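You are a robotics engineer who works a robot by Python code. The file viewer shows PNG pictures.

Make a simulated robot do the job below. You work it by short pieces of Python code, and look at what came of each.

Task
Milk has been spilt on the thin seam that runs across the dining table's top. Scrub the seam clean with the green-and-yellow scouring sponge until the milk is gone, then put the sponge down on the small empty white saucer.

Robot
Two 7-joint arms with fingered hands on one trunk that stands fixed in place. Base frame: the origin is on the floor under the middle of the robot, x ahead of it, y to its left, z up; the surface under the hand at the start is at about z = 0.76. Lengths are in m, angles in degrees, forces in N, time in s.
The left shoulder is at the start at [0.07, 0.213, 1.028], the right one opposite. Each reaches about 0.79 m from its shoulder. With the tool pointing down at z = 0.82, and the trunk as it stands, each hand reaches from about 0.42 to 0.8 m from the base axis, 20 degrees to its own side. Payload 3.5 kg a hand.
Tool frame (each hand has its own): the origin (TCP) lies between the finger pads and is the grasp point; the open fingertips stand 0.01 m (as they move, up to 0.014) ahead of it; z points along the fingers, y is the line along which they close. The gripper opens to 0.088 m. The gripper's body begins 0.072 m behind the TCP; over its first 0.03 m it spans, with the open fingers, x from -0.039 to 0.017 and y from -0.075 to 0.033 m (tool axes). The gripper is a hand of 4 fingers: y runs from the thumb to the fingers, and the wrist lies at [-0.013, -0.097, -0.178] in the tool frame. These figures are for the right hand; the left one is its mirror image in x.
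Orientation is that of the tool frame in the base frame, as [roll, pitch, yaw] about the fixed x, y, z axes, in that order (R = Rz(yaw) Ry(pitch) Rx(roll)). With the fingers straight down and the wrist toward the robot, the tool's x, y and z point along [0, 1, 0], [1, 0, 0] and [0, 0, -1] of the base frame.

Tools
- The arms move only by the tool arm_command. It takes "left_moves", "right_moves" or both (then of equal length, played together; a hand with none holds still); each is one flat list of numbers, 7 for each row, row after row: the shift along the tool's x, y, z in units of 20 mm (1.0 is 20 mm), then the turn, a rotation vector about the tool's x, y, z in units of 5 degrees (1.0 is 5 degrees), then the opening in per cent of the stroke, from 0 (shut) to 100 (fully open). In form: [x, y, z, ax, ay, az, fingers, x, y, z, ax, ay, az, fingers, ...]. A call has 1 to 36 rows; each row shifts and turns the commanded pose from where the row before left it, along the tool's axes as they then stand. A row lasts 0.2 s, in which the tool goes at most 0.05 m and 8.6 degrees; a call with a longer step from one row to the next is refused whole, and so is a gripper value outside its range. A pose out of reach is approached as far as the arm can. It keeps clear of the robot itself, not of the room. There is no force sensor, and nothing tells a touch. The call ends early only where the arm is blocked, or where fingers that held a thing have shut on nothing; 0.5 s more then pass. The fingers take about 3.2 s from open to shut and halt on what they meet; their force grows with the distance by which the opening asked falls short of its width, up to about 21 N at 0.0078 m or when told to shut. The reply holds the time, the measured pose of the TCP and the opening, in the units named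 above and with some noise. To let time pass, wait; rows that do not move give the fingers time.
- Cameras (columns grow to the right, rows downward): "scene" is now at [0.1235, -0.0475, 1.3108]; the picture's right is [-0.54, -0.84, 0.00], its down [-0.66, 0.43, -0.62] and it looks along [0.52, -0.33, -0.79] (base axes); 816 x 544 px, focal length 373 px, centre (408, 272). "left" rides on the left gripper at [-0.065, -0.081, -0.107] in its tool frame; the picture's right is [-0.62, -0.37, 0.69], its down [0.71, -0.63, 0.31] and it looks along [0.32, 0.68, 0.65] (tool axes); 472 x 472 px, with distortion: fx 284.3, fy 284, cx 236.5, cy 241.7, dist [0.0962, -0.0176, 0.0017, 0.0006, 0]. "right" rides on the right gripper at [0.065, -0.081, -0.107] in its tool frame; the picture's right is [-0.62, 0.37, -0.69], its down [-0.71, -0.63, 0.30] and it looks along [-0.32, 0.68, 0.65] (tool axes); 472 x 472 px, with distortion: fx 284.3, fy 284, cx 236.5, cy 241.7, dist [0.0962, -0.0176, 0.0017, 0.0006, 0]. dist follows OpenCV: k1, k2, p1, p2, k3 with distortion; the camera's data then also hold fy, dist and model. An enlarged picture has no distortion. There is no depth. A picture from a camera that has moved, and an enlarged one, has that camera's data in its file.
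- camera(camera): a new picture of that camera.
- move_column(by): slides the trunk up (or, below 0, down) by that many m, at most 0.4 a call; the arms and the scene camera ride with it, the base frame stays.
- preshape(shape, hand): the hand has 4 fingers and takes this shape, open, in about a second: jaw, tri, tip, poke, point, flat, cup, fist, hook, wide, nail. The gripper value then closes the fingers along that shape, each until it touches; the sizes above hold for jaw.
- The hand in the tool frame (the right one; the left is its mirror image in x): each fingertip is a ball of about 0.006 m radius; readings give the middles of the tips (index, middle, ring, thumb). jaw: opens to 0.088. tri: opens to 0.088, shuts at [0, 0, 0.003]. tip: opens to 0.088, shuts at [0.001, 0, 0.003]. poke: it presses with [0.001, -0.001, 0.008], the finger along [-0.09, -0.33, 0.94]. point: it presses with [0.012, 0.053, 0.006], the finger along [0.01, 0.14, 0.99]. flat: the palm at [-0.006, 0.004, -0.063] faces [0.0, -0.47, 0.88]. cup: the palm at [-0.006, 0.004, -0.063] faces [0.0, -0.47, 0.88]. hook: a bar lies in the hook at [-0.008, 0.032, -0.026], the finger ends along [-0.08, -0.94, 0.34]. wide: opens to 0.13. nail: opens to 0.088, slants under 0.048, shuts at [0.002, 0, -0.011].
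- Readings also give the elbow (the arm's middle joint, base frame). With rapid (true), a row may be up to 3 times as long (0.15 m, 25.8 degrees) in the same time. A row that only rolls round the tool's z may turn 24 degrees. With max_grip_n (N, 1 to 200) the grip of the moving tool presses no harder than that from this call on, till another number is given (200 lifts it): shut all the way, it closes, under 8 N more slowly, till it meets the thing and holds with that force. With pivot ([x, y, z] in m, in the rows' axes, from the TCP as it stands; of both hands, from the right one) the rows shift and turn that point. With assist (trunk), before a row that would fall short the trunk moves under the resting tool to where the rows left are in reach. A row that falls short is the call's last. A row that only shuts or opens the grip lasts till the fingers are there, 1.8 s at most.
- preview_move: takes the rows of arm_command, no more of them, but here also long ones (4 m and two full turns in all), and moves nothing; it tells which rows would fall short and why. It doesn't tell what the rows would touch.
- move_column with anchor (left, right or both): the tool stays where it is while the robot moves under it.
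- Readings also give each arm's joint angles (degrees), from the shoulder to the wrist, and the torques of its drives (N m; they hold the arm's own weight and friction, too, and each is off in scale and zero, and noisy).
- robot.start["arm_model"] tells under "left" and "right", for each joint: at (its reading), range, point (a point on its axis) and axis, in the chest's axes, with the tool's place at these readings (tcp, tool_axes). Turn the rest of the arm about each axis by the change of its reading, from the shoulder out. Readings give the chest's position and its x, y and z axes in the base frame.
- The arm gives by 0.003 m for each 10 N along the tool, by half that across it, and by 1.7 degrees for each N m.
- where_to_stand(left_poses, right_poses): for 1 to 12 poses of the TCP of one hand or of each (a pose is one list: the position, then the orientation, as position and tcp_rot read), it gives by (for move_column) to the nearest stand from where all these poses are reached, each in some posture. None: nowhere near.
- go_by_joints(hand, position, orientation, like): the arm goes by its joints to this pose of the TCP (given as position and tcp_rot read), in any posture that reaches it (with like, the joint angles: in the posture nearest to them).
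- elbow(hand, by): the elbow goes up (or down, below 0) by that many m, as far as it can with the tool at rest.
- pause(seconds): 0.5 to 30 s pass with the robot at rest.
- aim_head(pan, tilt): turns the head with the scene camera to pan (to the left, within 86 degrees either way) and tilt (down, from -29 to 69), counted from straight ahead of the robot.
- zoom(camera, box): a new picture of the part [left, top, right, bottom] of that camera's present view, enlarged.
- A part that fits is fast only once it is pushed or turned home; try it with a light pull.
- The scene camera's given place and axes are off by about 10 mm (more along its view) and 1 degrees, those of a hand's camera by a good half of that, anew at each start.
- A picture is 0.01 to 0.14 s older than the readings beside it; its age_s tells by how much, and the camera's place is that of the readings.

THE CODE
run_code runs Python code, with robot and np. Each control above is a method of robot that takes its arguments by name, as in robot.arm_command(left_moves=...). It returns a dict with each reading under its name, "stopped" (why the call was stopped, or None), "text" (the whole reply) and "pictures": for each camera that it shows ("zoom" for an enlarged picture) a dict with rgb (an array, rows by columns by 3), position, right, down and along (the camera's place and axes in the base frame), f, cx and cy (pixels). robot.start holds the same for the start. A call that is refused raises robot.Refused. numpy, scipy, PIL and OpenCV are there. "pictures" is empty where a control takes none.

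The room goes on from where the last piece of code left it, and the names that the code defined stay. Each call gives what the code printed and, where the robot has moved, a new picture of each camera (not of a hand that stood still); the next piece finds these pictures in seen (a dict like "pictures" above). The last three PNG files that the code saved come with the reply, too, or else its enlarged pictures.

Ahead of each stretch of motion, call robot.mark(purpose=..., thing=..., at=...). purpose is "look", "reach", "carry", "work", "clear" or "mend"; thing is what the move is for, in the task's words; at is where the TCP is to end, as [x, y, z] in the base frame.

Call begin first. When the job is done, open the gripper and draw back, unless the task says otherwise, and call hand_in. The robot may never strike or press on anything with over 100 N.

Request:
begin()

```text
The code runs in /workdir/runs/start0.
time_s: 0.0
left_position: [0.402, -0.0559, 1.0439]
left_tcp_rot: [-179.9, 0.0, 90.0]
left_opening: 0.0875
left_shape: jaw
left_fingertips: [[-0.0048, 0.0489, 0.002], [0.0092, 0.0498, 0.0027], [0.0227, 0.0502, 0.0003], [-0.0005, -0.0496, 0.0014]]
left_joint angles: [161.2, -1.9, 69.7, 102.6, 61.4, -28.8, 15.7]
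left_joint torques: [9.4, 8.35, 2.21, -6.96, 0.25, 0.55, 0.01]
left_elbow: [0.1745, 0.1761, 1.3049]
right_position: [0.3789, -0.4145, 1.0296]
right_tcp_rot: [-179.9, 0.0, 90.0]
right_opening: 0.0877
right_shape: jaw
right_fingertips: [[0.005, 0.0493, 0.0017], [-0.009, 0.0499, 0.0035], [-0.0227, 0.0492, 0.0005], [-0.0002, -0.0506, 0.0016]]
right_joint angles: [166.3, -5.2, -67.3, 116.3, -55.9, -27.2, -21.5]
right_joint torques: [7.83, -3.85, -1.39, -5.53, -0.22, 0.25, 0.05]
right_elbow: [0.1501, -0.2145, 1.3103]
trunk travel left (down, up): [-0.591, 0.249]
chest position: [0.0015, -0.0003, 1.0282]
chest axes: [[1.0, 0.0002, -0.0019], [-0.0002, 1.0, 0.0012], [0.0019, -0.0012, 1.0]]
head pan, tilt: [-32.9, 51.9]
at 0 s; pictures: scene, right, left
```

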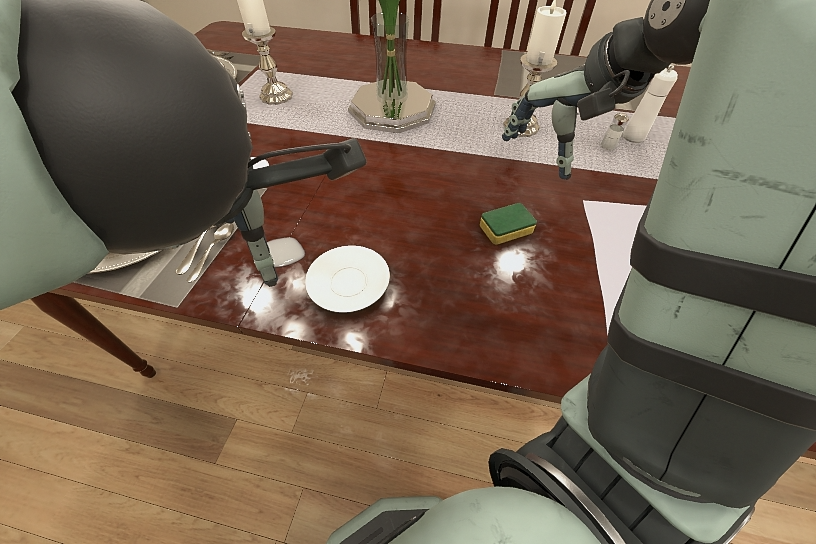

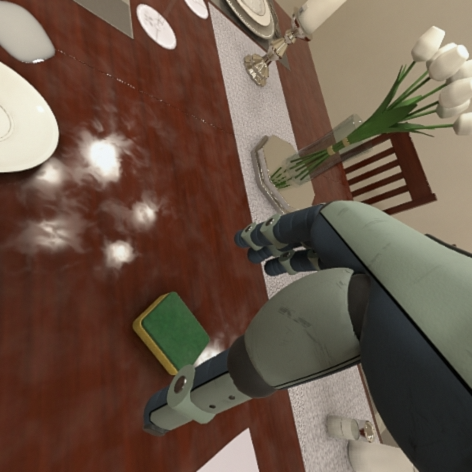

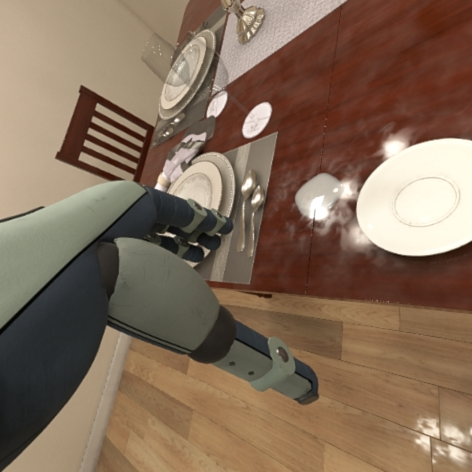

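```python
import numpy as np, cv2
from PIL import Image
S=robot.start
print({k:(v if k not in('pictures','text') else None) for k,v in S.items()})
for k,p in S['pictures'].items():
    print(k,{a:b for a,b in p.items() if a!='rgb'})
z1=robot.zoom(camera='scene',box=[450,180,570,260])
z2=robot.zoom(camera='scene',box=[220,200,400,320])
z3=robot.zoom(camera='left',box=[260,130,400,270])
for z in (z1,z2,z3): print({a:b for a,b in z['pictures']['zoom'].items() if a!='rgb'}, z['pictures']['zoom']['rgb'].shape)
```

```text
{'stopped': None, 'text': None, 'time_s': 0.0, 'left_position': [0.402, -0.0559, 1.0439], 'left_tcp_rot': [-179.9, 0.0, 90.0], 'left_opening': 0.0875, 'left_shape': 'jaw', 'left_fingertips': [[-0.0048, 0.0489, 0.002], [0.0092, 0.0498, 0.0027], [0.0227, 0.0502, 0.0003], [-0.0005, -0.0496, 0.0014]], 'left_joint angles': [161.2, -1.9, 69.7, 102.6, 61.4, -28.8, 15.7], 'left_joint torques': [9.4, 8.35, 2.21, -6.96, 0.25, 0.55, 0.01], 'left_elbow': [0.1745, 0.1761, 1.3049], 'right_position': [0.3789, -0.4145, 1.0296], 'right_tcp_rot': [-179.9, 0.0, 90.0], 'right_opening': 0.0877, 'right_shape': 'jaw', 'right_fingertips': [[0.005, 0.0493, 0.0017], [-0.009, 0.0499, 0.0035], [-0.0227, 0.0492, 0.0005], [-0.0002, -0.0506, 0.0016]], 'right_joint angles': [166.3, -5.2, -67.3, 116.3, -55.9, -27.2, -21.5], 'right_joint torques': [7.83, -3.85, -1.39, -5.53, -0.22, 0.25, 0.05], 'right_elbow': [0.1501, -0.2145, 1.3103], 'trunk travel left (down, up)': [-0.591, 0.249], 'chest position': [0.0015, -0.0003, 1.0282], 'chest axes': [[1.0, 0.0002, -0.0019], [-0.0002, 1.0, 0.0012], [0.0019, -0.0012, 1.0]], 'head pan, tilt': [-32.9, 51.9], 'pictures': None, 'arm_model': {'left': {'at': [161.24, -1.87, 69.69, 102.63, 61.38, -28.78, 15.68], 'range': [[-66.0, 170.0], [-23.0, 147.0], [-147.0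, 147.0], [2.0, 144.0], [-84.0, 84.0], [-115.0, 115.0], [-172.0, 172.0]], 'point': [[0.068, 0.1467, 0.0001], [0.068, 0.2142, 0.0], [0.0963, 0.2114, 0.0839], [0.1716, 0.1778, 0.2755], [0.2361, -0.0302, 0.2254], [0.3011, -0.0397, 0.1952], [0.3343, -0.0397, 0.1513]], 'axis': [[0.0, -1.0, 0.0012], [-0.9475, 0.0004, 0.3198], [-0.3196, 0.0314, -0.947], [0.8922, 0.3466, -0.2896], [0.3817, -0.2356, 0.8938], [-0.2153, -0.963, -0.1619], [-0.604, 0.0011, 0.797]], 'slides': [False, False, False, False, False, False, False], 'tcp': [0.3985, -0.0525, 0.0176], 'tool_axes': [[-0.0001, 1.0, -0.0014], [1.0, 0.0001, 0.0028], [0.0028, -0.0014, -1.0]]}, 'right': {'at': [166.3, -5.21, -67.34, 116.27, -55.87, -27.18, -21.51], 'range': [[-66.0, 170.0], [-23.0, 147.0], [-147.0, 147.0], [2.0, 144.0], [-84.0, 84.0], [-115.0, 115.0], [-172.0, 172.0]], 'point': [[0.068, -0.1441, 0.0005], [0.068, -0.2116, 0.0006], [0.0887, -0.2035, 0.0862], [0.1484, -0.211, 0.2859], [0.2149, -0.4121, 0.2144], [0.2783, -0.4242, 0.1817], [0.3115, -0.4243, 0.1378]], 'axis': [[0.0, -1.0, 0.0012], [0.972, -0.0003, -0.235], [0.234, 0.092, 0.9679], [0.8887, 0.3834, -0.2513], [-0.3843, 0.3243, -0.8644], [-0.2918, -0.9309, -0.2195], [0.6035, -0.0012, -0.7973]], 'slides': [False, False, False, False, False, False, False], 'tcp': [0.3755, -0.4119, 0.0041], 'tool_axes': [[-0.0006, 1.0, -0.0019], [1.0, 0.0006, 0.0022], [0.0022, -0.0019, -1.0]]}}}
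scene {'position': array([ 0.1235, -0.0475,  1.3108]), 'right': array([-0.5427, -0.8399,  0.    ]), 'down': array([-0.6618,  0.4276, -0.6158]), 'along': array([ 0.5172, -0.3342, -0.7879]), 'f': 373.3, 'cx': 408.0, 'cy': 272.0, 'age_s': 0.04}
right {'position': array([ 0.2985, -0.3502,  1.1355]), 'right': array([ 0.3703, -0.6203,  0.6914]), 'down': array([-0.6301, -0.7147, -0.3037]), 'along': array([ 0.6825, -0.3232, -0.6555]), 'f': 284.3, 'cx': 236.5, 'cy': 241.7, 'fy': 284.0, 'dist': array([ 0.0962, -0.0176,  0.0017,  0.0006,  0.    ]), 'model': 'radial', 'age_s': 0.043}
left {'position': array([ 0.3228, -0.1209,  1.1507]), 'right': array([-0.3683, -0.6181, -0.6945]), 'down': array([-0.6301,  0.7153, -0.3023]), 'along': array([ 0.6836,  0.3263, -0.6529]), 'f': 284.3, 'cx': 236.5, 'cy': 241.7, 'fy': 284.0, 'dist': array([ 0.0962, -0.0176,  0.0017,  0.0006,  0.    ]), 'model': 'radial', 'age_s': 0.025}
{'position': array([ 0.1235, -0.0475,  1.3108]), 'right': array([-0.5427, -0.8399,  0.    ]), 'down': array([-0.6618,  0.4276, -0.6158]), 'along': array([ 0.5172, -0.3342, -0.7879]), 'f': 2538.7, 'cx': -285.6, 'cy': 625.6, 'age_s': 0.04} (544, 816, 3)
{'position': array([ 0.1235, -0.0475,  1.3108]), 'right': array([-0.5427, -0.8399,  0.    ]), 'down': array([-0.6618,  0.4276, -0.6158]), 'along': array([ 0.5172, -0.3342, -0.7879]), 'f': 1692.5, 'cx': 852.3, 'cy': 326.4, 'age_s': 0.04} (544, 816, 3)
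{'position': array([ 0.3228, -0.1209,  1.1507]), 'right': array([-0.3683, -0.6181, -0.6945]), 'down': array([-0.6301,  0.7153, -0.3023]), 'along': array([ 0.6836,  0.3263, -0.6529]), 'f': 968.1, 'cx': -73.7, 'cy': 375.7, 'age_s': 0.025} (472, 472, 3)
at 0 s; pictures: 002_zoom.png, 003_zoom.png, 004_zoom.png
```

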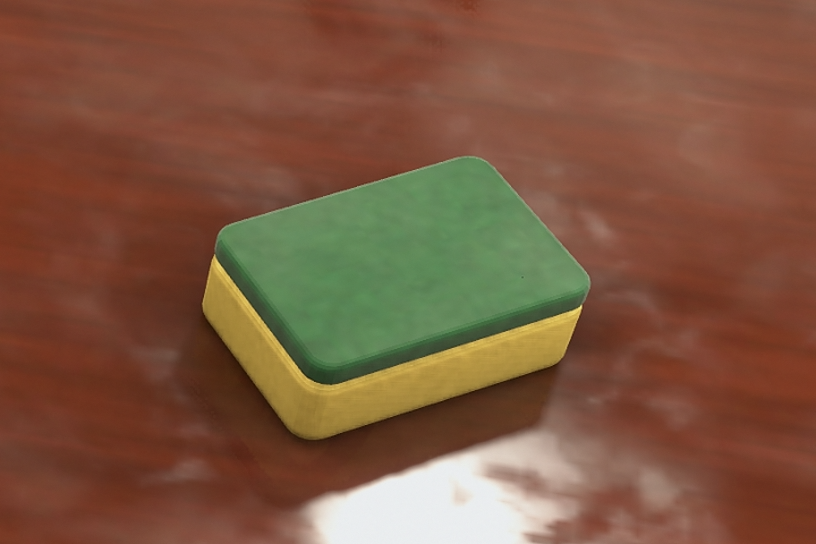

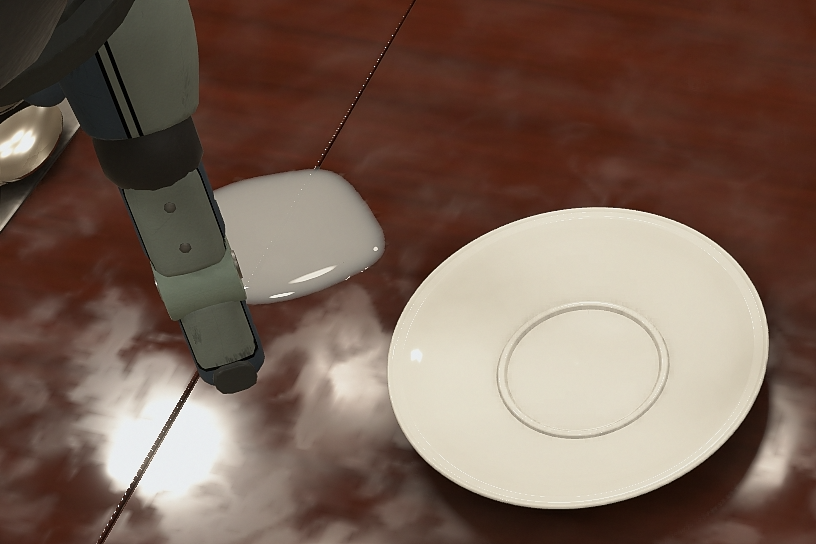

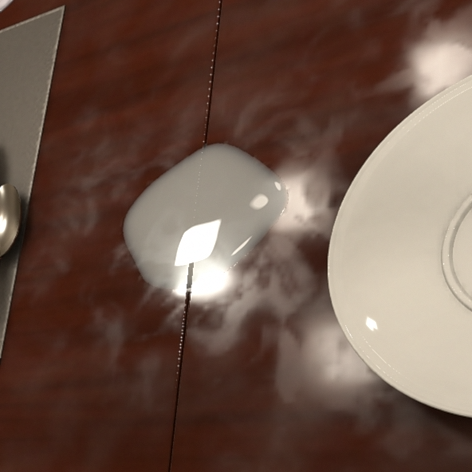

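```python
from scipy.spatial.transform import Rotation as Rot
def ray(p,u,v):
    x=(u-p['cx'])/p['f']; y=(v-p['cy'])/p.get('fy',p['f'])
    if 'dist' in p and p['dist'] is not None:
        K=np.array([[p['f'],0,p['cx']],[0,p.get('fy',p['f']),p['cy']],[0,0,1]])
        x,y=cv2.undistortPoints(np.array([[[u,v]]],float),K,np.array(p['dist']))[0,0]
    d=x*np.array(p['right'])+y*np.array(p['down'])+np.array(p['along'])
    return np.array(p['position']),d/np.linalg.norm(d)
def onz(p,u,v,z=0.76):
    o,d=ray(p,u,v); return o+d*(z-o[2])/d[2]
def proj(p,P):
    P=np.asarray(P,float)-p['position']
    x=P@p['right'];y=P@p['down'];z=P@p['along']
    x=x/z;y=y/z
    if 'dist' in p and p['dist'] is not None:
        k1,k2,p1,p2,k3=p['dist'];r2=x*x+y*y
        s=1+k1*r2+k2*r2**2
        x,y=x*s+2*p1*x*y+p2*(r2+2*x*x), y*s+p1*(r2+2*y*y)+2*p2*x*y
        x=np.where(r2>2,1e3,x)
    u=x*p['f']+p['cx'];v=y*p.get('fy',p['f'])+p['cy']
    u=np.where(z>0,u,-1e4)
    return np.stack([u,v],-1)
def tri(*obs):
    A=np.zeros((3,3));b=np.zeros(3);rs=[]
    for p,u,v in obs:
        o,d=ray(p,u,v);M=np.eye(3)-np.outer(d,d);A+=M;b+=M@o;rs.append((o,M))
    X=np.linalg.solve(A,b)
    return X,[float(np.linalg.norm(M@(X-o))) for o,M in rs]
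def ortho(p,x0,x1,y0,y1,z=0.76,res=0.001,grid=0.05):
    xs=np.arange(x1,x0,-res);ys=np.arange(y1,y0,-res)
    X,Y=np.meshgrid(xs,ys,indexing='ij')
    uv=proj(p,np.stack([X,Y,np.full_like(X,z)],-1)).astype(np.float32)
    im=cv2.remap(np.ascontiguousarray(p['rgb']),uv[...,0],uv[...,1],cv2.INTER_LINEAR)
    if grid:
        for x in np.arange(np.ceil(x0/grid)*grid,x1,grid):
            r=int(round((x1-x)/res)); im[min(r,len(im)-1),::3]=(0,255,255); cv2.putText(im,'%.2f'%x,(0,r),0,0.35,(255,255,0))
        for y in np.arange(np.ceil(y0/grid)*grid,y1,grid):
            c=int(round((y1-y)/res)); im[::3,min(c,im.shape[1]-1)]=(0,255,255); cv2.putText(im,'%.2f'%y,(c,10),0,0.35,(255,255,0))
    return im
P0=S['pictures']
for k in P0: Image.fromarray(ortho(P0[k],0.2,0.9,-0.7,0.3)).save(f'o_{k}.png')
```

```text
at 0 s; pictures: o_scene.png, o_right.png, o_left.png
```

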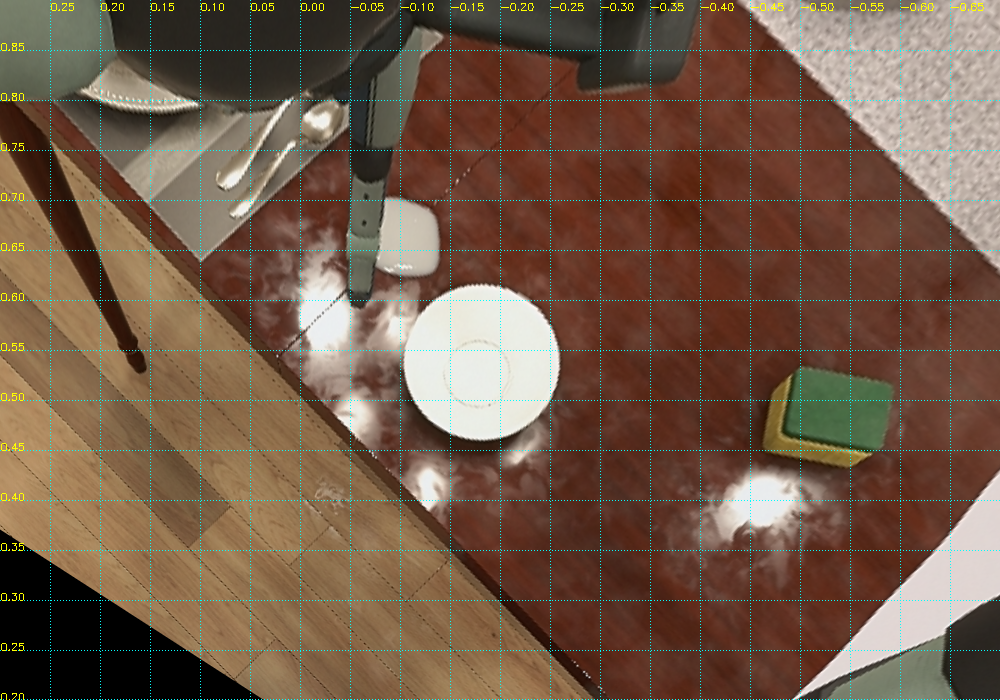

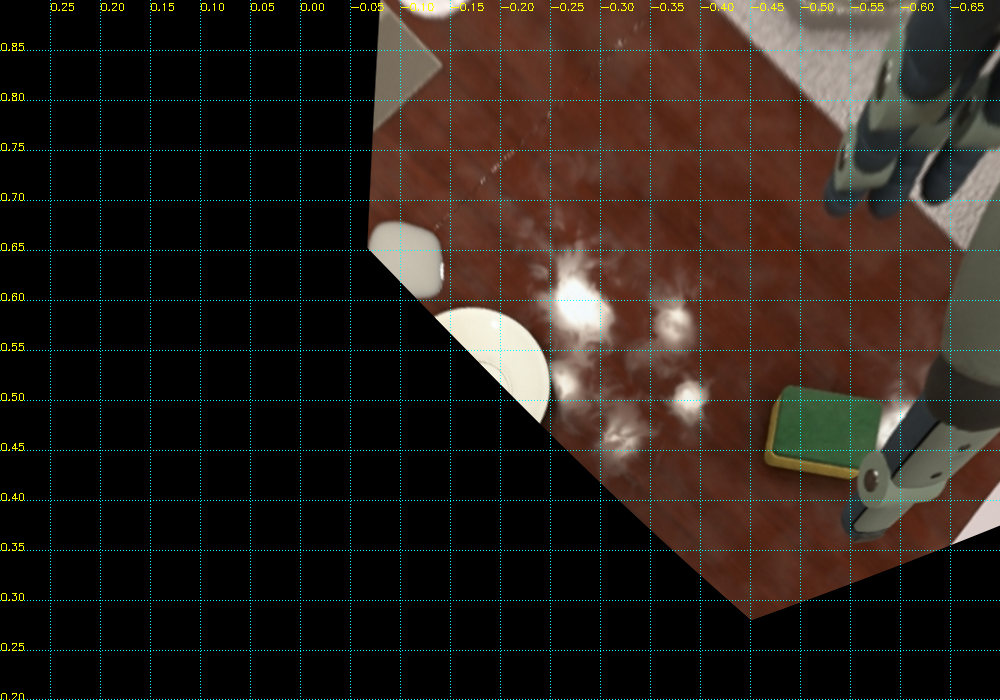

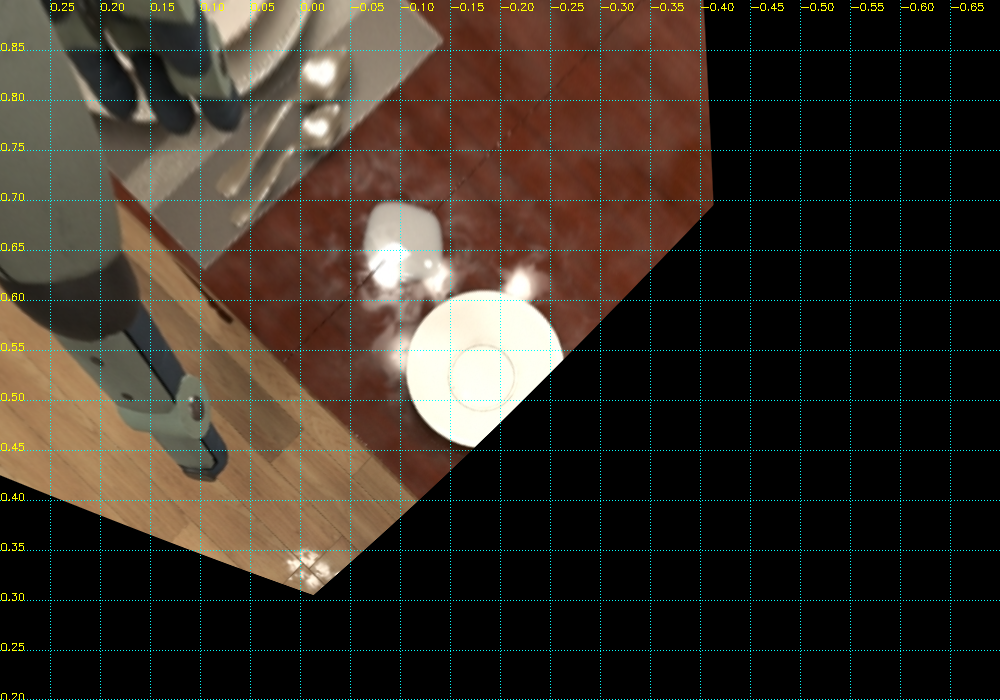

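```python
def Z(cam,box): return robot.zoom(camera=cam,box=list(map(int,box)))['pictures']['zoom']
def Rm(rot): return Rot.from_euler('xyz',rot,degrees=True).as_matrix()
def tips(r,h): return np.array(r[h+'_position'])+np.array(r[h+'_fingertips'])@Rm(r[h+'_tcp_rot']).T
def draw(p,pts,name,rad=None):
    im=np.ascontiguousarray(p['rgb']).copy()
    for X in pts:
        u,v=proj(p,X)
        if abs(u)<5000 and abs(v)<5000:
            cv2.drawMarker(im,(int(round(u)),int(round(v))),(255,0,255),cv2.MARKER_CROSS,9,1)
            if rad: cv2.circle(im,(int(round(u)),int(round(v))),int(rad*p['f']/((X-p['position'])@p['along'])),(0,255,255),1)
    Image.fromarray(im).save(name)
zs_sp=z1['pictures']['zoom']; zs_milk=z2['pictures']['zoom']; zl_milk=z3['pictures']['zoom']
zs_rh=Z('scene',[470,100,605,190]); draw(zs_rh,tips(S,'right'),'a.png',0.006)
draw(zs_milk,tips(S,'left'),'b.png',0.006)
zr_sp=Z('right',[115,275,235,395]); draw(zr_sp,[],'c.png')
print(proj(zs_rh,tips(S,'right')),proj(zs_milk,tips(S,'left')))
```

```text
[[249.19717915 219.91487593]
 [292.12707407 206.83034754]
 [342.30378275 177.78343551]
 [611.39052992 447.41059492]] [[121.22771483  77.69042147]
 [ 59.96395824 101.10819147]
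 [ -5.14405496 115.53397788]
 [258.35973263 376.6416849 ]]
at 0 s; pictures: a.png, b.png, c.png
```

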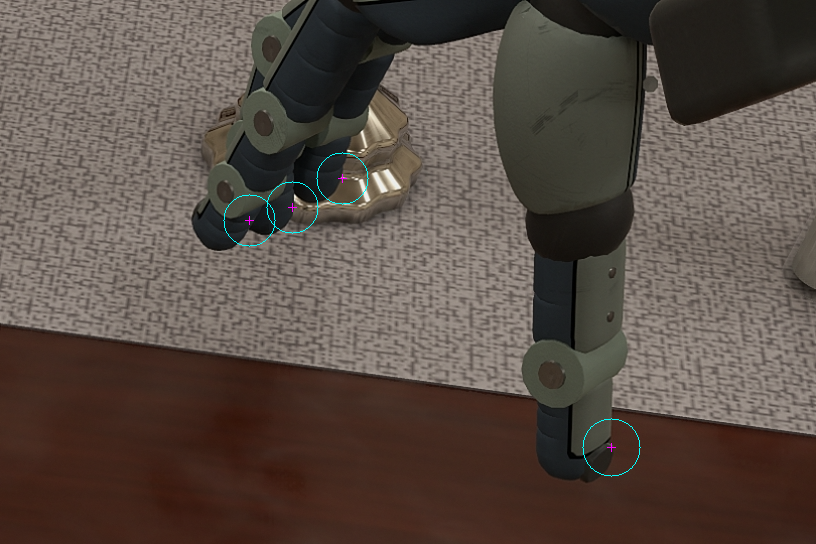

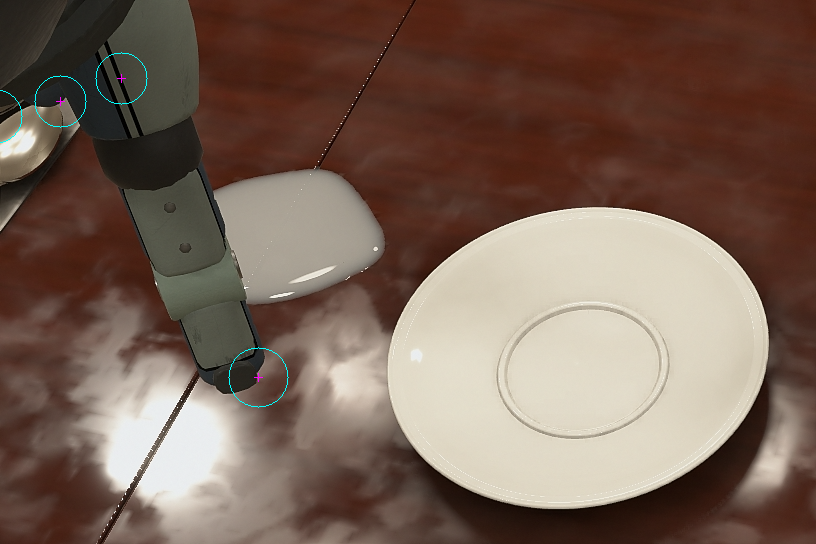

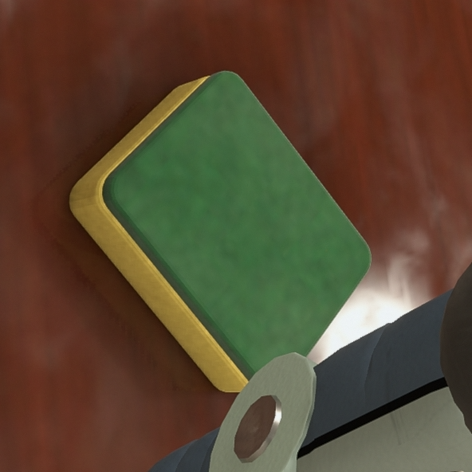

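```python
zr_f=Z('right',[110,200,360,450]); draw(zr_f,tips(S,'right'),'a.png',0.006)
zl_f=Z('left',[130,190,360,420]); draw(zl_f,tips(S,'left'),'b.png',0.006)
print(proj(zr_f,tips(S,'right')),proj(zl_f,tips(S,'left')))
zr_m=Z('right',[0,0,200,200]); draw(zr_m,[],'c.png')
```

```text
[[270.57130984  64.0419176 ]
 [292.23810952  94.90171256]
 [321.94015763 122.13222654]
 [124.99509754 378.17951841]] [[189.90912047  94.22871825]
 [163.37835146 125.89133736]
 [132.060872   153.16528953]
 [348.1530312  429.33559933]]
at 0 s; pictures: a.png, b.png, c.png
```

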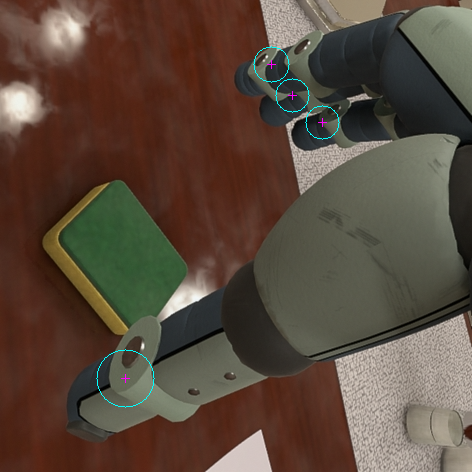

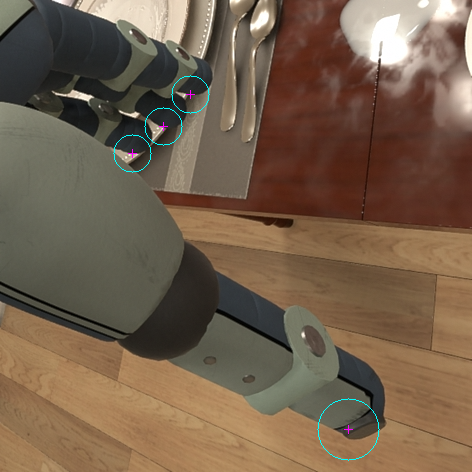

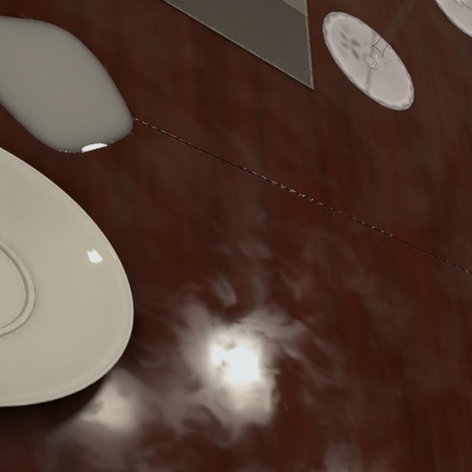

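```python
zr_c=Z('right',[220,0,340,120]); zl_c=Z('left',[200,0,350,150]); zs_c=Z('scene',[200,20,350,120])
```

```text
at 0 s; pictures: 010_zoom.png, 011_zoom.png, 012_zoom.png
```

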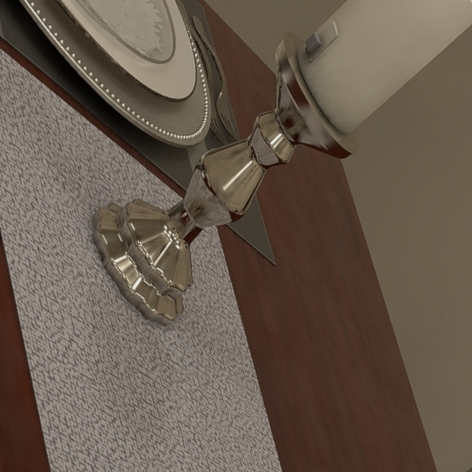

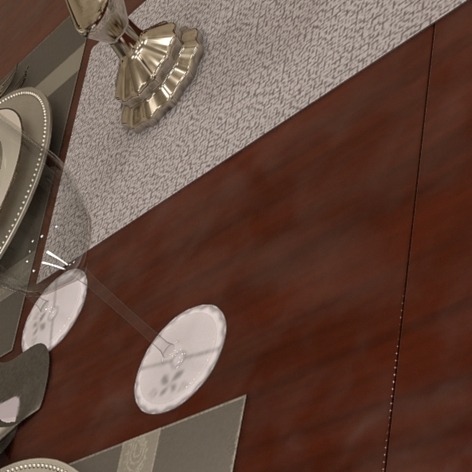

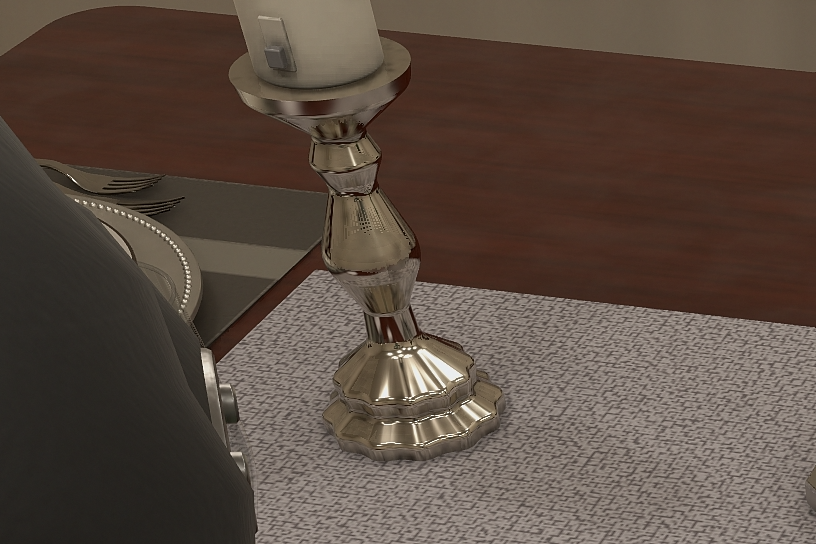

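```python
from scipy.optimize import least_squares
zs_e=Z('scene',[150,270,270,350]); zl_s=Z('left',[342,135,472,265])
def corr(p,c):
    q=dict(p); R=np.stack([p['right'],p['down'],p['along']],1)
    R2=R@Rot.from_rotvec(c[3:]).as_matrix()
    q['position']=np.array(p['position'])+R@c[:3]; q['right'],q['down'],q['along']=R2.T
    return q
```

```text
at 0 s; pictures: 013_zoom.png, 014_zoom.png
```

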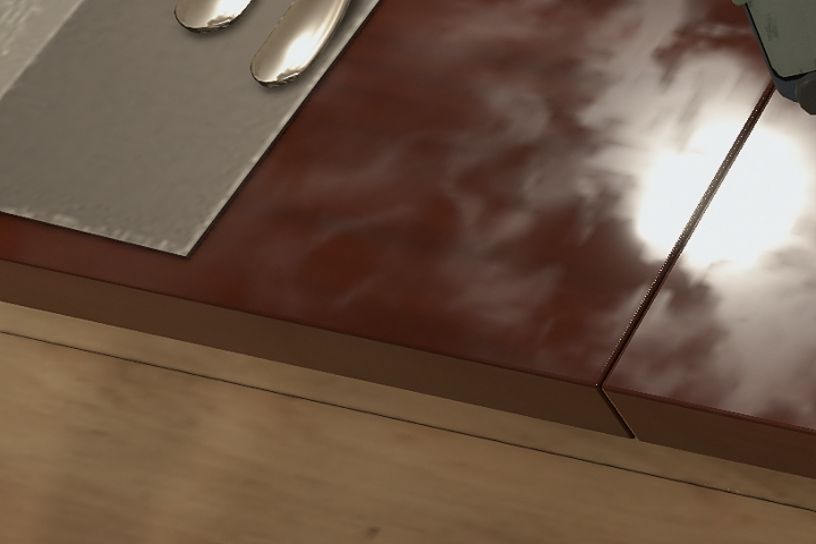

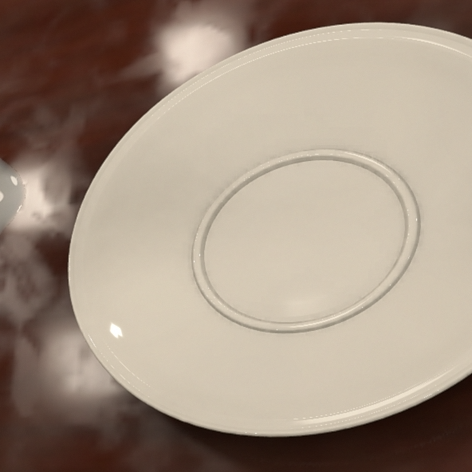

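```python
TR=tips(S,'right');TL=tips(S,'left')
known=[('s',zs_rh,(219,224),TR[0]),('s',zs_rh,(268,210),TR[1]),('s',zs_rh,(319,178),TR[2]),('s',zs_rh,(568,450),TR[3]),
('s',zs_milk,(230,358),TL[3]),
('r',zr_f,(251,78),TR[0]),('r',zr_f,(276,110),TR[1]),('r',zr_f,(309,135),TR[2]),('r',zr_f,(96,401),TR[3]),
('l',zl_f,(195,76),TL[0]),('l',zl_f,(167,111),TL[1]),('l',zl_f,(134,141),TL[2]),('l',zl_f,(354,400),TL[3])]
# (height over table or None, observations)
shared=[(0,[('s',zs_milk,316,168),('l',zl_milk,205,146),('r',zr_m,133,118)]),
(0.002,[('l',zl_c,246,395),('l',zl_milk,65,6),('r',zr_m,313,88)]),
(0.002,[('l',zl_f,246,198),('s',zs_e,186,255)]),
(0,[('l',zl_f,363,218),('s',zs_e,601,385)]),
(None,[('s',zs_c,274,57),('r',zr_c,313,46)])]
rim=[('s',zs_milk,u,v) for u,v in [(388,368),(597,207),(769,335),(560,509)]]+[('l',zl_s,u,v) for u,v in [(68,268),(370,22),(270,437)]]+[('r',zr_m,133,310),('r',zr_m,5,406),('r',zr_m,2,149)]
ring=[('s',zs_milk,u,v) for u,v in [(497,376),(590,302),(670,362),(577,439)]]+[('l',zl_s,u,v) for u,v in [(192,257),(323,149),(421,221),(288,333)]]
seam=[('s',zs_milk,414,0),('s',zs_milk,101,542),('l',zl_milk,220,0),('l',zl_milk,169,470),('l',zl_c,434,25),('l',zl_c,385,470),('r',zr_m,470,271),('r',zr_m,290,189)]
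sptop=[('s',zs_sp,u,v) for u,v in [(260,214),(350,187),(440,161),(510,186),(560,241),(400,346),(540,303),(245,278),(285,330)]]+[('r',zr_sp,u,v) for u,v in [(270,116),(340,207),(350,298),(325,332),(150,139),(190,97),(150,245),(220,336)]]
spbot=[('s',zs_sp,u,v) for u,v in [(225,346),(270,404),(380,422),(500,383)]]+[('r',zr_sp,u,v) for u,v in [(110,264),(190,360),(110,148),(160,100)]]
def sdrr(X,cx,cy,a,L,W,r=0.006):
    d=X[:2]-[cx,cy];q=np.abs([d@[np.cos(a),np.sin(a)],d@[-np.sin(a),np.cos(a)]])-[W/2-r,L/2-r]
    return np.linalg.norm(np.maximum(q,0))+min(q.max(),0)-r
def res(x):
    C={'s':x[0:6],'r':x[6:12],'l':x[12:18]};zt=x[18];out=[]
    for k,(sp,sa) in {'s':(0.008,0.8),'r':(0.004,0.45),'l':(0.004,0.45)}.items():
        out+=list(C[k][:3]/sp)+list(C[k][3:]/np.radians(sa))
    out.append((zt-0.76)/0.006)
    for k,p,uv,X in known:
        o,d=ray(corr(p,C[k]),*uv);out+=list(np.cross(d,X-o)/0.0013)
    for h,ob in shared:
        ob2=[(corr(p,C[k]),u,v) for k,p,u,v in ob];X,_=tri(*ob2)
        for q in ob2:
            o,d=ray(*q);out+=list(np.cross(d,X-o)/(0.0007 if h is not None else 0.002))
        if h is not None: out.append((X[2]-zt-h)/0.002)
    sx,sy,sr,sh,rr,rh=x[19:25]
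    for k,p,u,v in rim: out.append((np.linalg.norm(onz(corr(p,C[k]),u,v,zt+sh)[:2]-[sx,sy])-sr)/0.0007)
    for k,p,u,v in ring: out.append((np.linalg.norm(onz(corr(p,C[k]),u,v,zt+rh)[:2]-[sx,sy])-rr)/0.0007)
    a,c=x[25:27]
    for k,p,u,v in seam: out.append((onz(corr(p,C[k]),u,v,zt)[:2]@[np.cos(a),np.sin(a)]-c)/0.0007)
    for k,p,u,v in sptop: out.append(sdrr(onz(corr(p,C[k]),u,v,zt+x[32]),*x[27:32])/0.0008)
    for k,p,u,v in spbot: out.append(sdrr(onz(corr(p,C[k]),u,v,zt),*x[27:32])/0.0008)
    return np.array(out)
x0=np.r_[np.zeros(18),0.76,0.52,-0.178,0.075,0.018,0.033,0.006,np.radians(44),0.4,0.475,-0.515,np.radians(-9),0.09,0.06,0.03]
sol=least_squares(res,x0,x_scale=0.01,loss='soft_l1');x=sol.x
sd=np.sqrt(np.diag(np.linalg.inv(sol.jac.T@sol.jac)))
np.set_printoptions(precision=4,suppress=True,linewidth=150)
print(sol.cost,len(sol.fun),np.abs(sol.fun).max())
for n,s in [('s',slice(0,6)),('r',slice(6,12)),('l',slice(12,18)),('zt',slice(18,19)),('saucer',slice(19,25)),('seam',slice(25,27)),('sponge',slice(27,33))]: print(n,x[s],sd[s])
CAL={'scene':x[0:6],'right':x[6:12],'left':x[12:18]};ZT=x[18]
milk=np.array([onz(corr(zl_milk,CAL['left']),u,v,ZT) for u,v in [(205,146),(230,145),(265,168),(288,198),(280,222),(240,265),(205,293),(175,293),(145,275),(124,232),(135,202),(170,170)]])
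n_=np.array([np.cos(x[25]),np.sin(x[25])]);t_=np.array([n_[1],-n_[0]])
print(milk[:,:2].mean(0),np.degrees(x[25]),np.degrees(x[29]));print(np.c_[milk[:,:2]@t_,milk[:,:2]@n_-x[26]])
print('saucer',x[19:21]@t_,x[19:21]@n_-x[26],'edge',onz(corr(zs_e,CAL['scene']),601,385,ZT)[:2]@t_, 'mat',onz(corr(zs_e,CAL['scene']),186,255,ZT)[:2]@n_-x[26])
```

```text
10.7509907526666 149 1.3816551183596169
s [ 0.0083  0.0027 -0.0041  0.0006 -0.0035 -0.0091] [0.0026 0.0021 0.002  0.0043 0.0047 0.0028]
r [ 0.0055 -0.0041  0.0018  0.0016  0.0017  0.0056] [0.0011 0.0011 0.0018 0.0039 0.0046 0.0033]
l [-0.0011  0.0047 -0.0038  0.0018  0.001   0.0044] [0.0011 0.0011 0.0016 0.0047 0.0048 0.0033]
zt [0.7608] [0.0036]
saucer [ 0.5145 -0.1791  0.0749  0.0191  0.0344  0.0056] [0.0027 0.0011 0.0006 0.0015 0.0004 0.0016]
seam [0.7857 0.3901] [0.0041 0.0035]
sponge [ 0.4669 -0.5157 -0.1757  0.0939  0.0638  0.0311] [0.0025 0.0025 0.0101 0.001  0.0008 0.0009]
[ 0.6501 -0.1031] 45.017686380554444 -10.065698344900541
[[ 0.5737 -0.0002]
 [ 0.5705 -0.0146]
 [ 0.5526 -0.0348]
 [ 0.5337 -0.0479]
 [ 0.5218 -0.045 ]
 [ 0.5028 -0.0265]
 [ 0.4907 -0.0093]
 [ 0.493   0.0076]
 [ 0.5056  0.0269]
 [ 0.5332  0.0437]
 [ 0.5501  0.0391]
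 [ 0.5646  0.0193]]
saucer 0.49054114148255235 -0.15308172901074432 edge 0.3627978441486502 mat 0.12206351882508543
at 0 s; pictures: none, as the robot has not moved
```

```python
SP=x[27:33].copy(); SAU=x[19:25].copy(); SC=x[26]; X1=x.copy()
def seampt(t,n,z): return np.r_[t*t_+(SC+n)*n_,z]
def Ryaw(y): return Rm([180,0,y])
def rows_from(p,R,wps):
    out=[]
    for q,Rq,g in wps:
        out+=list(R.T@(np.array(q)-p)/0.02)+list(np.degrees(Rot.from_matrix(R.T@Rq).as_rotvec())/5)+[g]
        p,R=np.array(q,float),Rq
    return [float(v) for v in out]
cp,cR=np.array(S['right_position']),Rm(S['right_tcp_rot'])
for yaw in (45,60,80):
    w=[([0.467,-0.512,0.84],Ryaw(80),100),([0.467,-0.512,0.782],Ryaw(80),100),([0.48,-0.49,0.83],Ryaw(80),70),
       (seampt(0.62,0,0.81),Ryaw(yaw),70),(seampt(0.62,0,0.78),Ryaw(yaw),70),(seampt(0.45,0,0.78),Ryaw(yaw),70),(seampt(0.45,0.025,0.78),Ryaw(yaw),70),(seampt(0.61,0.025,0.78),Ryaw(yaw),70),
       (seampt(0.58,0,0.83),Ryaw(yaw),70),([0.515,-0.179,0.83],Ryaw(yaw),70),([0.515,-0.179,0.79],Ryaw(yaw),70)]
    r=robot.preview_move(right_moves=rows_from(cp,cR,w)); print(yaw,r['text'])
```

```text
45 right hand would fall short: row 6, 7, 8, 9, 10, 11 (row 6: the arm would meet the other arm; short by 0.104 m and 0.0 degrees; the last pose is in reach with the trunk moved by 0.05 m; with assist the robot looks for a place from which the rows are in reach)
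right fingertips at the last pose, as now bent (base frame): [[0.553, -0.209, 0.789], [0.544, -0.22, 0.788], [0.534, -0.23, 0.791], [0.479, -0.143, 0.79]]
60 right hand would fall short: row 6, 7, 8, 10, 11 (row 6: the arm would meet the other arm; short by 0.096 m and 0.0 degrees; another posture of the arm reaches the last pose; with assist the robot looks for a place from which the rows are in reach)
right fingertips at the last pose, as now bent (base frame): [[0.56, -0.198, 0.789], [0.554, -0.211, 0.788], [0.547, -0.223, 0.791], [0.471, -0.153, 0.79]]
80 right hand would fall short: row 6, 7, 8 (row 6: the arm would meet the other arm; short by 0.063 m and 0.0 degrees; another posture of the arm reaches the last pose; with assist the robot looks for a place from which the rows are in reach)
right fingertips at the last pose, as now bent (base frame): [[0.564, -0.181, 0.789], [0.562, -0.195, 0.788], [0.56, -0.209, 0.791], [0.465, -0.169, 0.79]]
at 0 s; pictures: scene
```

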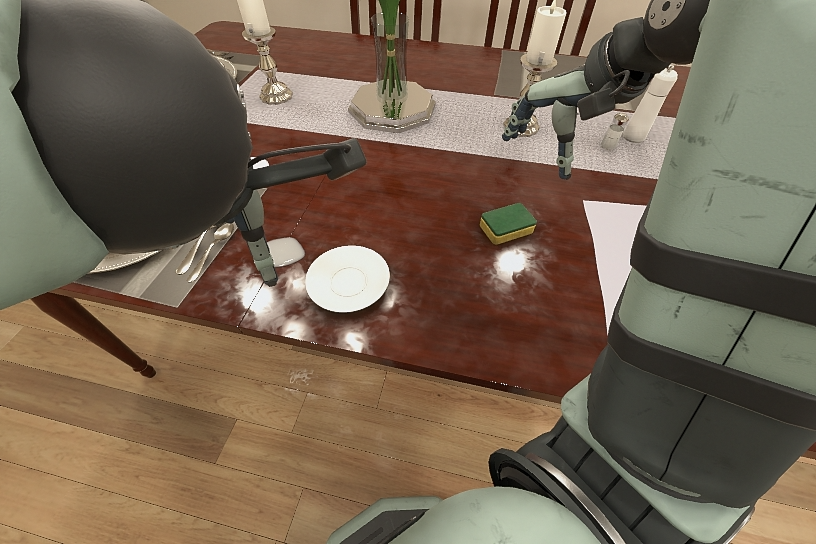

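```python
lp,lR=np.array(S['left_position']),Rm(S['left_tcp_rot'])
LP=[0.40,0.16,1.044];LY=65
for yaw in (45,60,80):
    w=[([0.467,-0.512,0.84],Ryaw(80),100),([0.467,-0.512,0.782],Ryaw(80),100),([0.48,-0.49,0.83],Ryaw(80),70),
       (seampt(0.62,0,0.81),Ryaw(yaw),70),(seampt(0.62,0,0.78),Ryaw(yaw),70),(seampt(0.45,0,0.78),Ryaw(yaw),70),(seampt(0.45,0.025,0.78),Ryaw(yaw),70),(seampt(0.61,0.025,0.78),Ryaw(yaw),70),
       (seampt(0.58,0,0.83),Ryaw(yaw),70),([0.515,-0.179,0.83],Ryaw(yaw),70),([0.515,-0.179,0.79],Ryaw(yaw),70),([0.48,-0.2,0.93],Ryaw(yaw),70)]
    r=robot.preview_move(right_moves=rows_from(cp,cR,w),left_moves=rows_from(lp,lR,[(LP,Ryaw(LY),100)]*len(w))); print(yaw,r['text'])
    for t,n in[(0.62,0),(0.61,0.025)]:
        print(np.linalg.norm(seampt(t,n,0.78)+Ryaw(yaw)@[-0.013,-0.097,-0.178]-[0.07,-0.213,1.028]))
```

```text
45 right hand would fall short: row 8 (row 8: joint 2 at its end (1 is at the shoulder); short by 0.127 m and 0.0 degrees; the last pose is in reach with the trunk moved by 0.1 m; with assist the robot looks for a place from which the rows are in reach)
left fingertips at the last pose, as now bent (base frame): [[0.442, 0.137, 1.043], [0.449, 0.149, 1.042], [0.454, 0.162, 1.045], [0.354, 0.183, 1.043]]
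right fingertips at the last pose, as now bent (base frame): [[0.518, -0.23, 0.929], [0.508, -0.241, 0.928], [0.499, -0.251, 0.931], [0.444, -0.164, 0.93]]
0.5813428547422183
0.5967762734698893
60 every row is in reach
left fingertips at the last pose, as now bent (base frame): [[0.442, 0.137, 1.043], [0.449, 0.149, 1.042], [0.454, 0.162, 1.045], [0.354, 0.183, 1.043]]
right fingertips at the last pose, as now bent (base frame): [[0.525, -0.219, 0.929], [0.518, -0.232, 0.928], [0.511, -0.244, 0.931], [0.436, -0.174, 0.93]]
0.5650841571100326
0.5797724025934005
80 every row is in reach
left fingertips at the last pose, as now bent (base frame): [[0.442, 0.137, 1.043], [0.449, 0.149, 1.042], [0.454, 0.162, 1.045], [0.354, 0.183, 1.043]]
right fingertips at the last pose, as now bent (base frame): [[0.529, -0.202, 0.929], [0.527, -0.216, 0.928], [0.525, -0.23, 0.931], [0.43, -0.19, 0.93]]
0.5536930505146139
0.5670926501350594
at 0 s; pictures: scene
```

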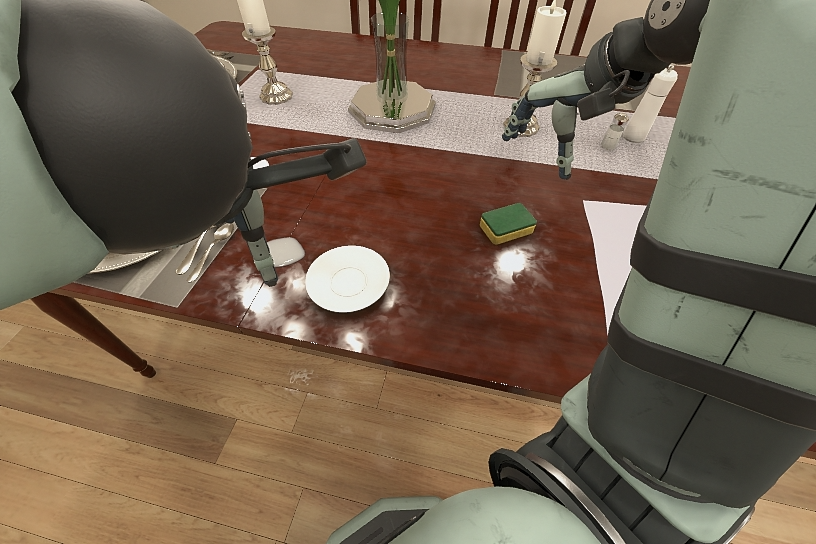

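```python
from scipy.spatial.transform import Slerp
from scipy.interpolate import CubicSpline
CMD={'right':(cp.copy(),cR.copy()),'left':(lp.copy(),lR.copy())}
def ease(n):
    s=np.arange(1,n+1)/n; return 0.35*s+0.65*(0.5-0.5*np.cos(np.pi*s))
def bez(pts,s):
    pts=[np.array(p,float) for p in pts]
    while len(pts)>1: pts=[a+(b-a)*s for a,b in zip(pts,pts[1:])]
    return pts[0]
def path(h,ctrl,R1,n,g,start=None):
    p0,R0=start or CMD[h]; sl=Slerp([0,1],Rot.from_matrix([R0,R1]))
    ss=np.linspace(0,1,300);B=np.array([bez([p0]+list(ctrl),s) for s in ss]);L=np.r_[0,np.cumsum(np.linalg.norm(np.diff(B,axis=0),axis=1))]+ss*1e-9
    return [(bez([p0]+list(ctrl),np.interp(e*L[-1],L,ss)),sl(min(e,1)).as_matrix(),g) for e in ease(n)]
LOG=[]
def go(right=None,left=None,**kw):
    a={}
    for h,w in (('right',right),('left',left)):
        if w: a[h+'_moves']=rows_from(*CMD[h],w)
    r=robot.arm_command(**a,**kw)
    for h,w in (('right',right),('left',left)):
        if w:
            CMD[h]=(np.array(w[-1][0],float),w[-1][1]) if not r['stopped'] else (np.array(r[h+'_position']),Rm(r[h+'_tcp_rot']))
            print(h,'cmd',CMD[h][0],'meas',r[h+'_position'],r[h+'_tcp_rot'],'open',r[h+'_opening'],'\n q',r[h+'_joint angles'],'tau',r[h+'_joint torques'],'\n tips',r[h+'_fingertips'])
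    print('stopped',r['stopped'],'t',r['time_s'],'chest',r['chest position']);LOG.append(r)
    return r
G=np.r_[SP[:2],0]+0.004*Ryaw(80)[:,0]
pre=G+[0,0,0.84]
robot.mark(purpose='reach',thing='green-and-yellow scouring sponge',at=[float(G[0]),float(G[1]),0.782])
r=go(right=path('right',[pre+[0,0,0.09],pre],Ryaw(80),10,100),left=path('left',[LP],Ryaw(LY),10,100))
print(r['text'])
```

```text
right cmd [ 0.4676 -0.5117  0.84  ] meas [0.467, -0.5104, 0.8413] [179.6, 0.0, 80.2] open 0.0878 
 q [134.3, 17.5, -55.7, 98.2, -47.7, 0.4, -16.5] tau [14.63, -5.93, -2.05, -4.14, -0.14, 0.24, 0.07] 
 tips [[0.005, 0.0493, 0.0017], [-0.009, 0.0499, 0.0035], [-0.0227, 0.0492, 0.0005], [-0.0002, -0.0506, 0.0016]]
left cmd [0.4   0.16  1.044] meas [0.3989, 0.1605, 1.0459] [179.8, 0.3, 65.0] open 0.0875 
 q [157.4, 50.6, 69.5, 124.9, 67.3, -23.7, -32.6] tau [9.8, -5.91, 5.27, -5.73, -0.27, 0.34, -0.04] 
 tips [[-0.0048, 0.0489, 0.002], [0.0092, 0.0498, 0.0027], [0.0227, 0.0502, 0.0003], [-0.0005, -0.0496, 0.0014]]
stopped None t 3.0 chest [0.0033, 0.0002, 1.0283]
time_s: 3.0
left_position: [0.3989, 0.1605, 1.0459]
left_tcp_rot: [179.8, 0.3, 65.0]
left_opening: 0.0875
left_shape: jaw
left_fingertips: [[-0.0048, 0.0489, 0.002], [0.0092, 0.0498, 0.0027], [0.0227, 0.0502, 0.0003], [-0.0005, -0.0496, 0.0014]]
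left_joint angles: [157.4, 50.6, 69.5, 124.9, 67.3, -23.7, -32.6]
left_joint torques: [9.8, -5.91, 5.27, -5.73, -0.27, 0.34, -0.04]
left_elbow: [0.1583, 0.4242, 1.2138]
right_position: [0.467, -0.5104, 0.8413]
right_tcp_rot: [179.6, 0.0, 80.2]
right_opening: 0.0878
right_shape: jaw
right_fingertips: [[0.005, 0.0493, 0.0017], [-0.009, 0.0499, 0.0035], [-0.0227, 0.0492, 0.0005], [-0.0002, -0.0506, 0.0016]]
right_joint angles: [134.3, 17.5, -55.7, 98.2, -47.7, 0.4, -16.5]
right_joint torques: [14.63, -5.93, -2.05, -4.14, -0.14, 0.24, 0.07]
right_elbow: [0.2797, -0.3234, 1.2109]
left joints allow a turn about the tool's z of: [200.0, -120.0]
right joints allow a turn about the tool's z of: [190.0, -60.0]
trunk travel left (down, up): [-0.591, 0.249]
chest position: [0.0033, 0.0002, 1.0283]
chest axes: [[1.0, 0.0, -0.0025], [0.0, 1.0, 0.0004], [0.0025, -0.0004, 1.0]]
head pan, tilt: [-32.9, 51.9]
at 3 s; pictures: scene, right, left
```

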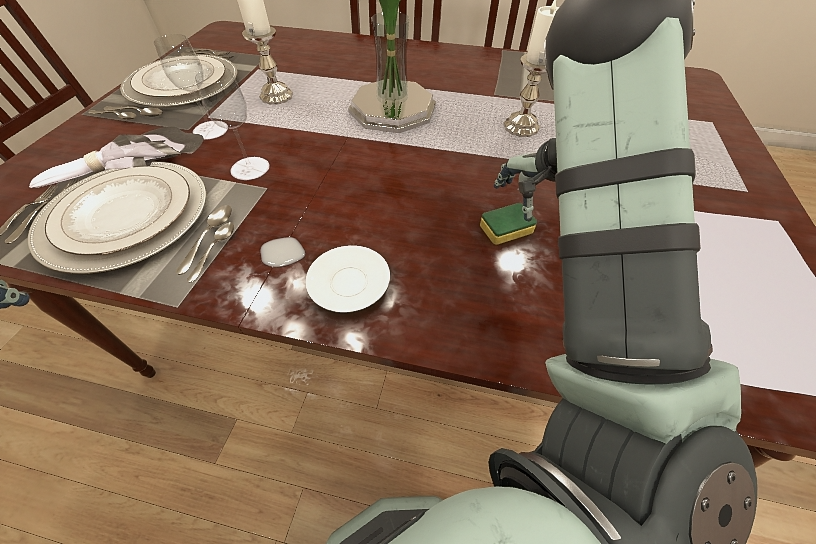

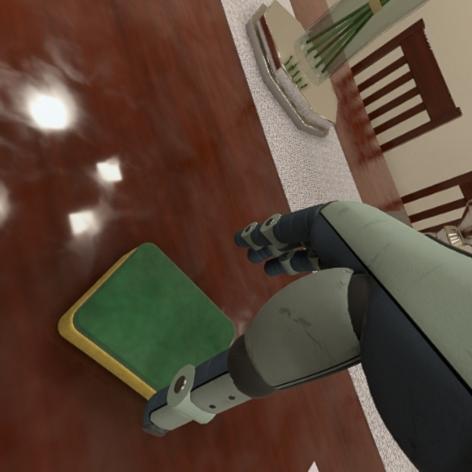

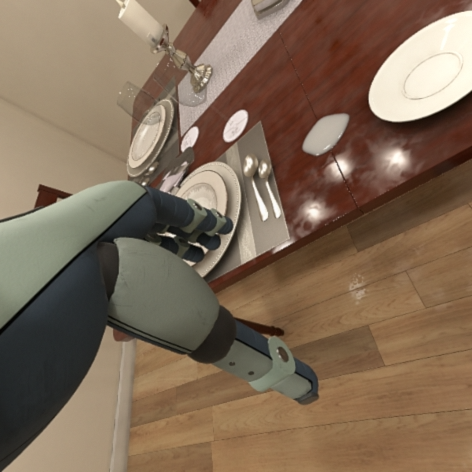

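```python
def rr_pts(L,W,r=0.006):
    o=[]
    for k,(sx,sy) in enumerate([(1,1),(-1,1),(-1,-1),(1,-1)]):
        for a in np.linspace(0,np.pi/2,6)+k*np.pi/2: o.append([sx*(W/2-r)+r*np.cos(a),sy*(L/2-r)+r*np.sin(a)])
    return np.array(o)
def sp_loops(sp,zt):
    q=rr_pts(sp[3],sp[4])@Rot.from_euler('z',sp[2]).as_matrix()[:2,:2].T+sp[:2]
    return [np.c_[q,np.full(len(q),z)] for z in (zt,zt+sp[5])]
def over(p,loops,name):
    im=np.ascontiguousarray(p['rgb']).copy()
    for l in loops: cv2.polylines(im,[np.round(proj(p,l)*8).astype(np.int32)],True,(255,0,255),1,cv2.LINE_AA,3)
    Image.fromarray(im).save(name)
R1=r
zr2=Z('right',[45,225,245,425]); over(corr(zr2,CAL['right']),sp_loops(SP,ZT),'a.png'); over(zr2,[],'b.png')
zs_m0=Z('scene',[205,195,385,315]); over(zs_m0,[],'c.png')
zl_m0=Z('left',[260,70,400,210]); zs_full0=robot.camera(camera='scene')['pictures']['scene']; zs_far0=Z('scene',[240,125,390,225])
```

```text
at 3 s; pictures: a.png, b.png, c.png
```

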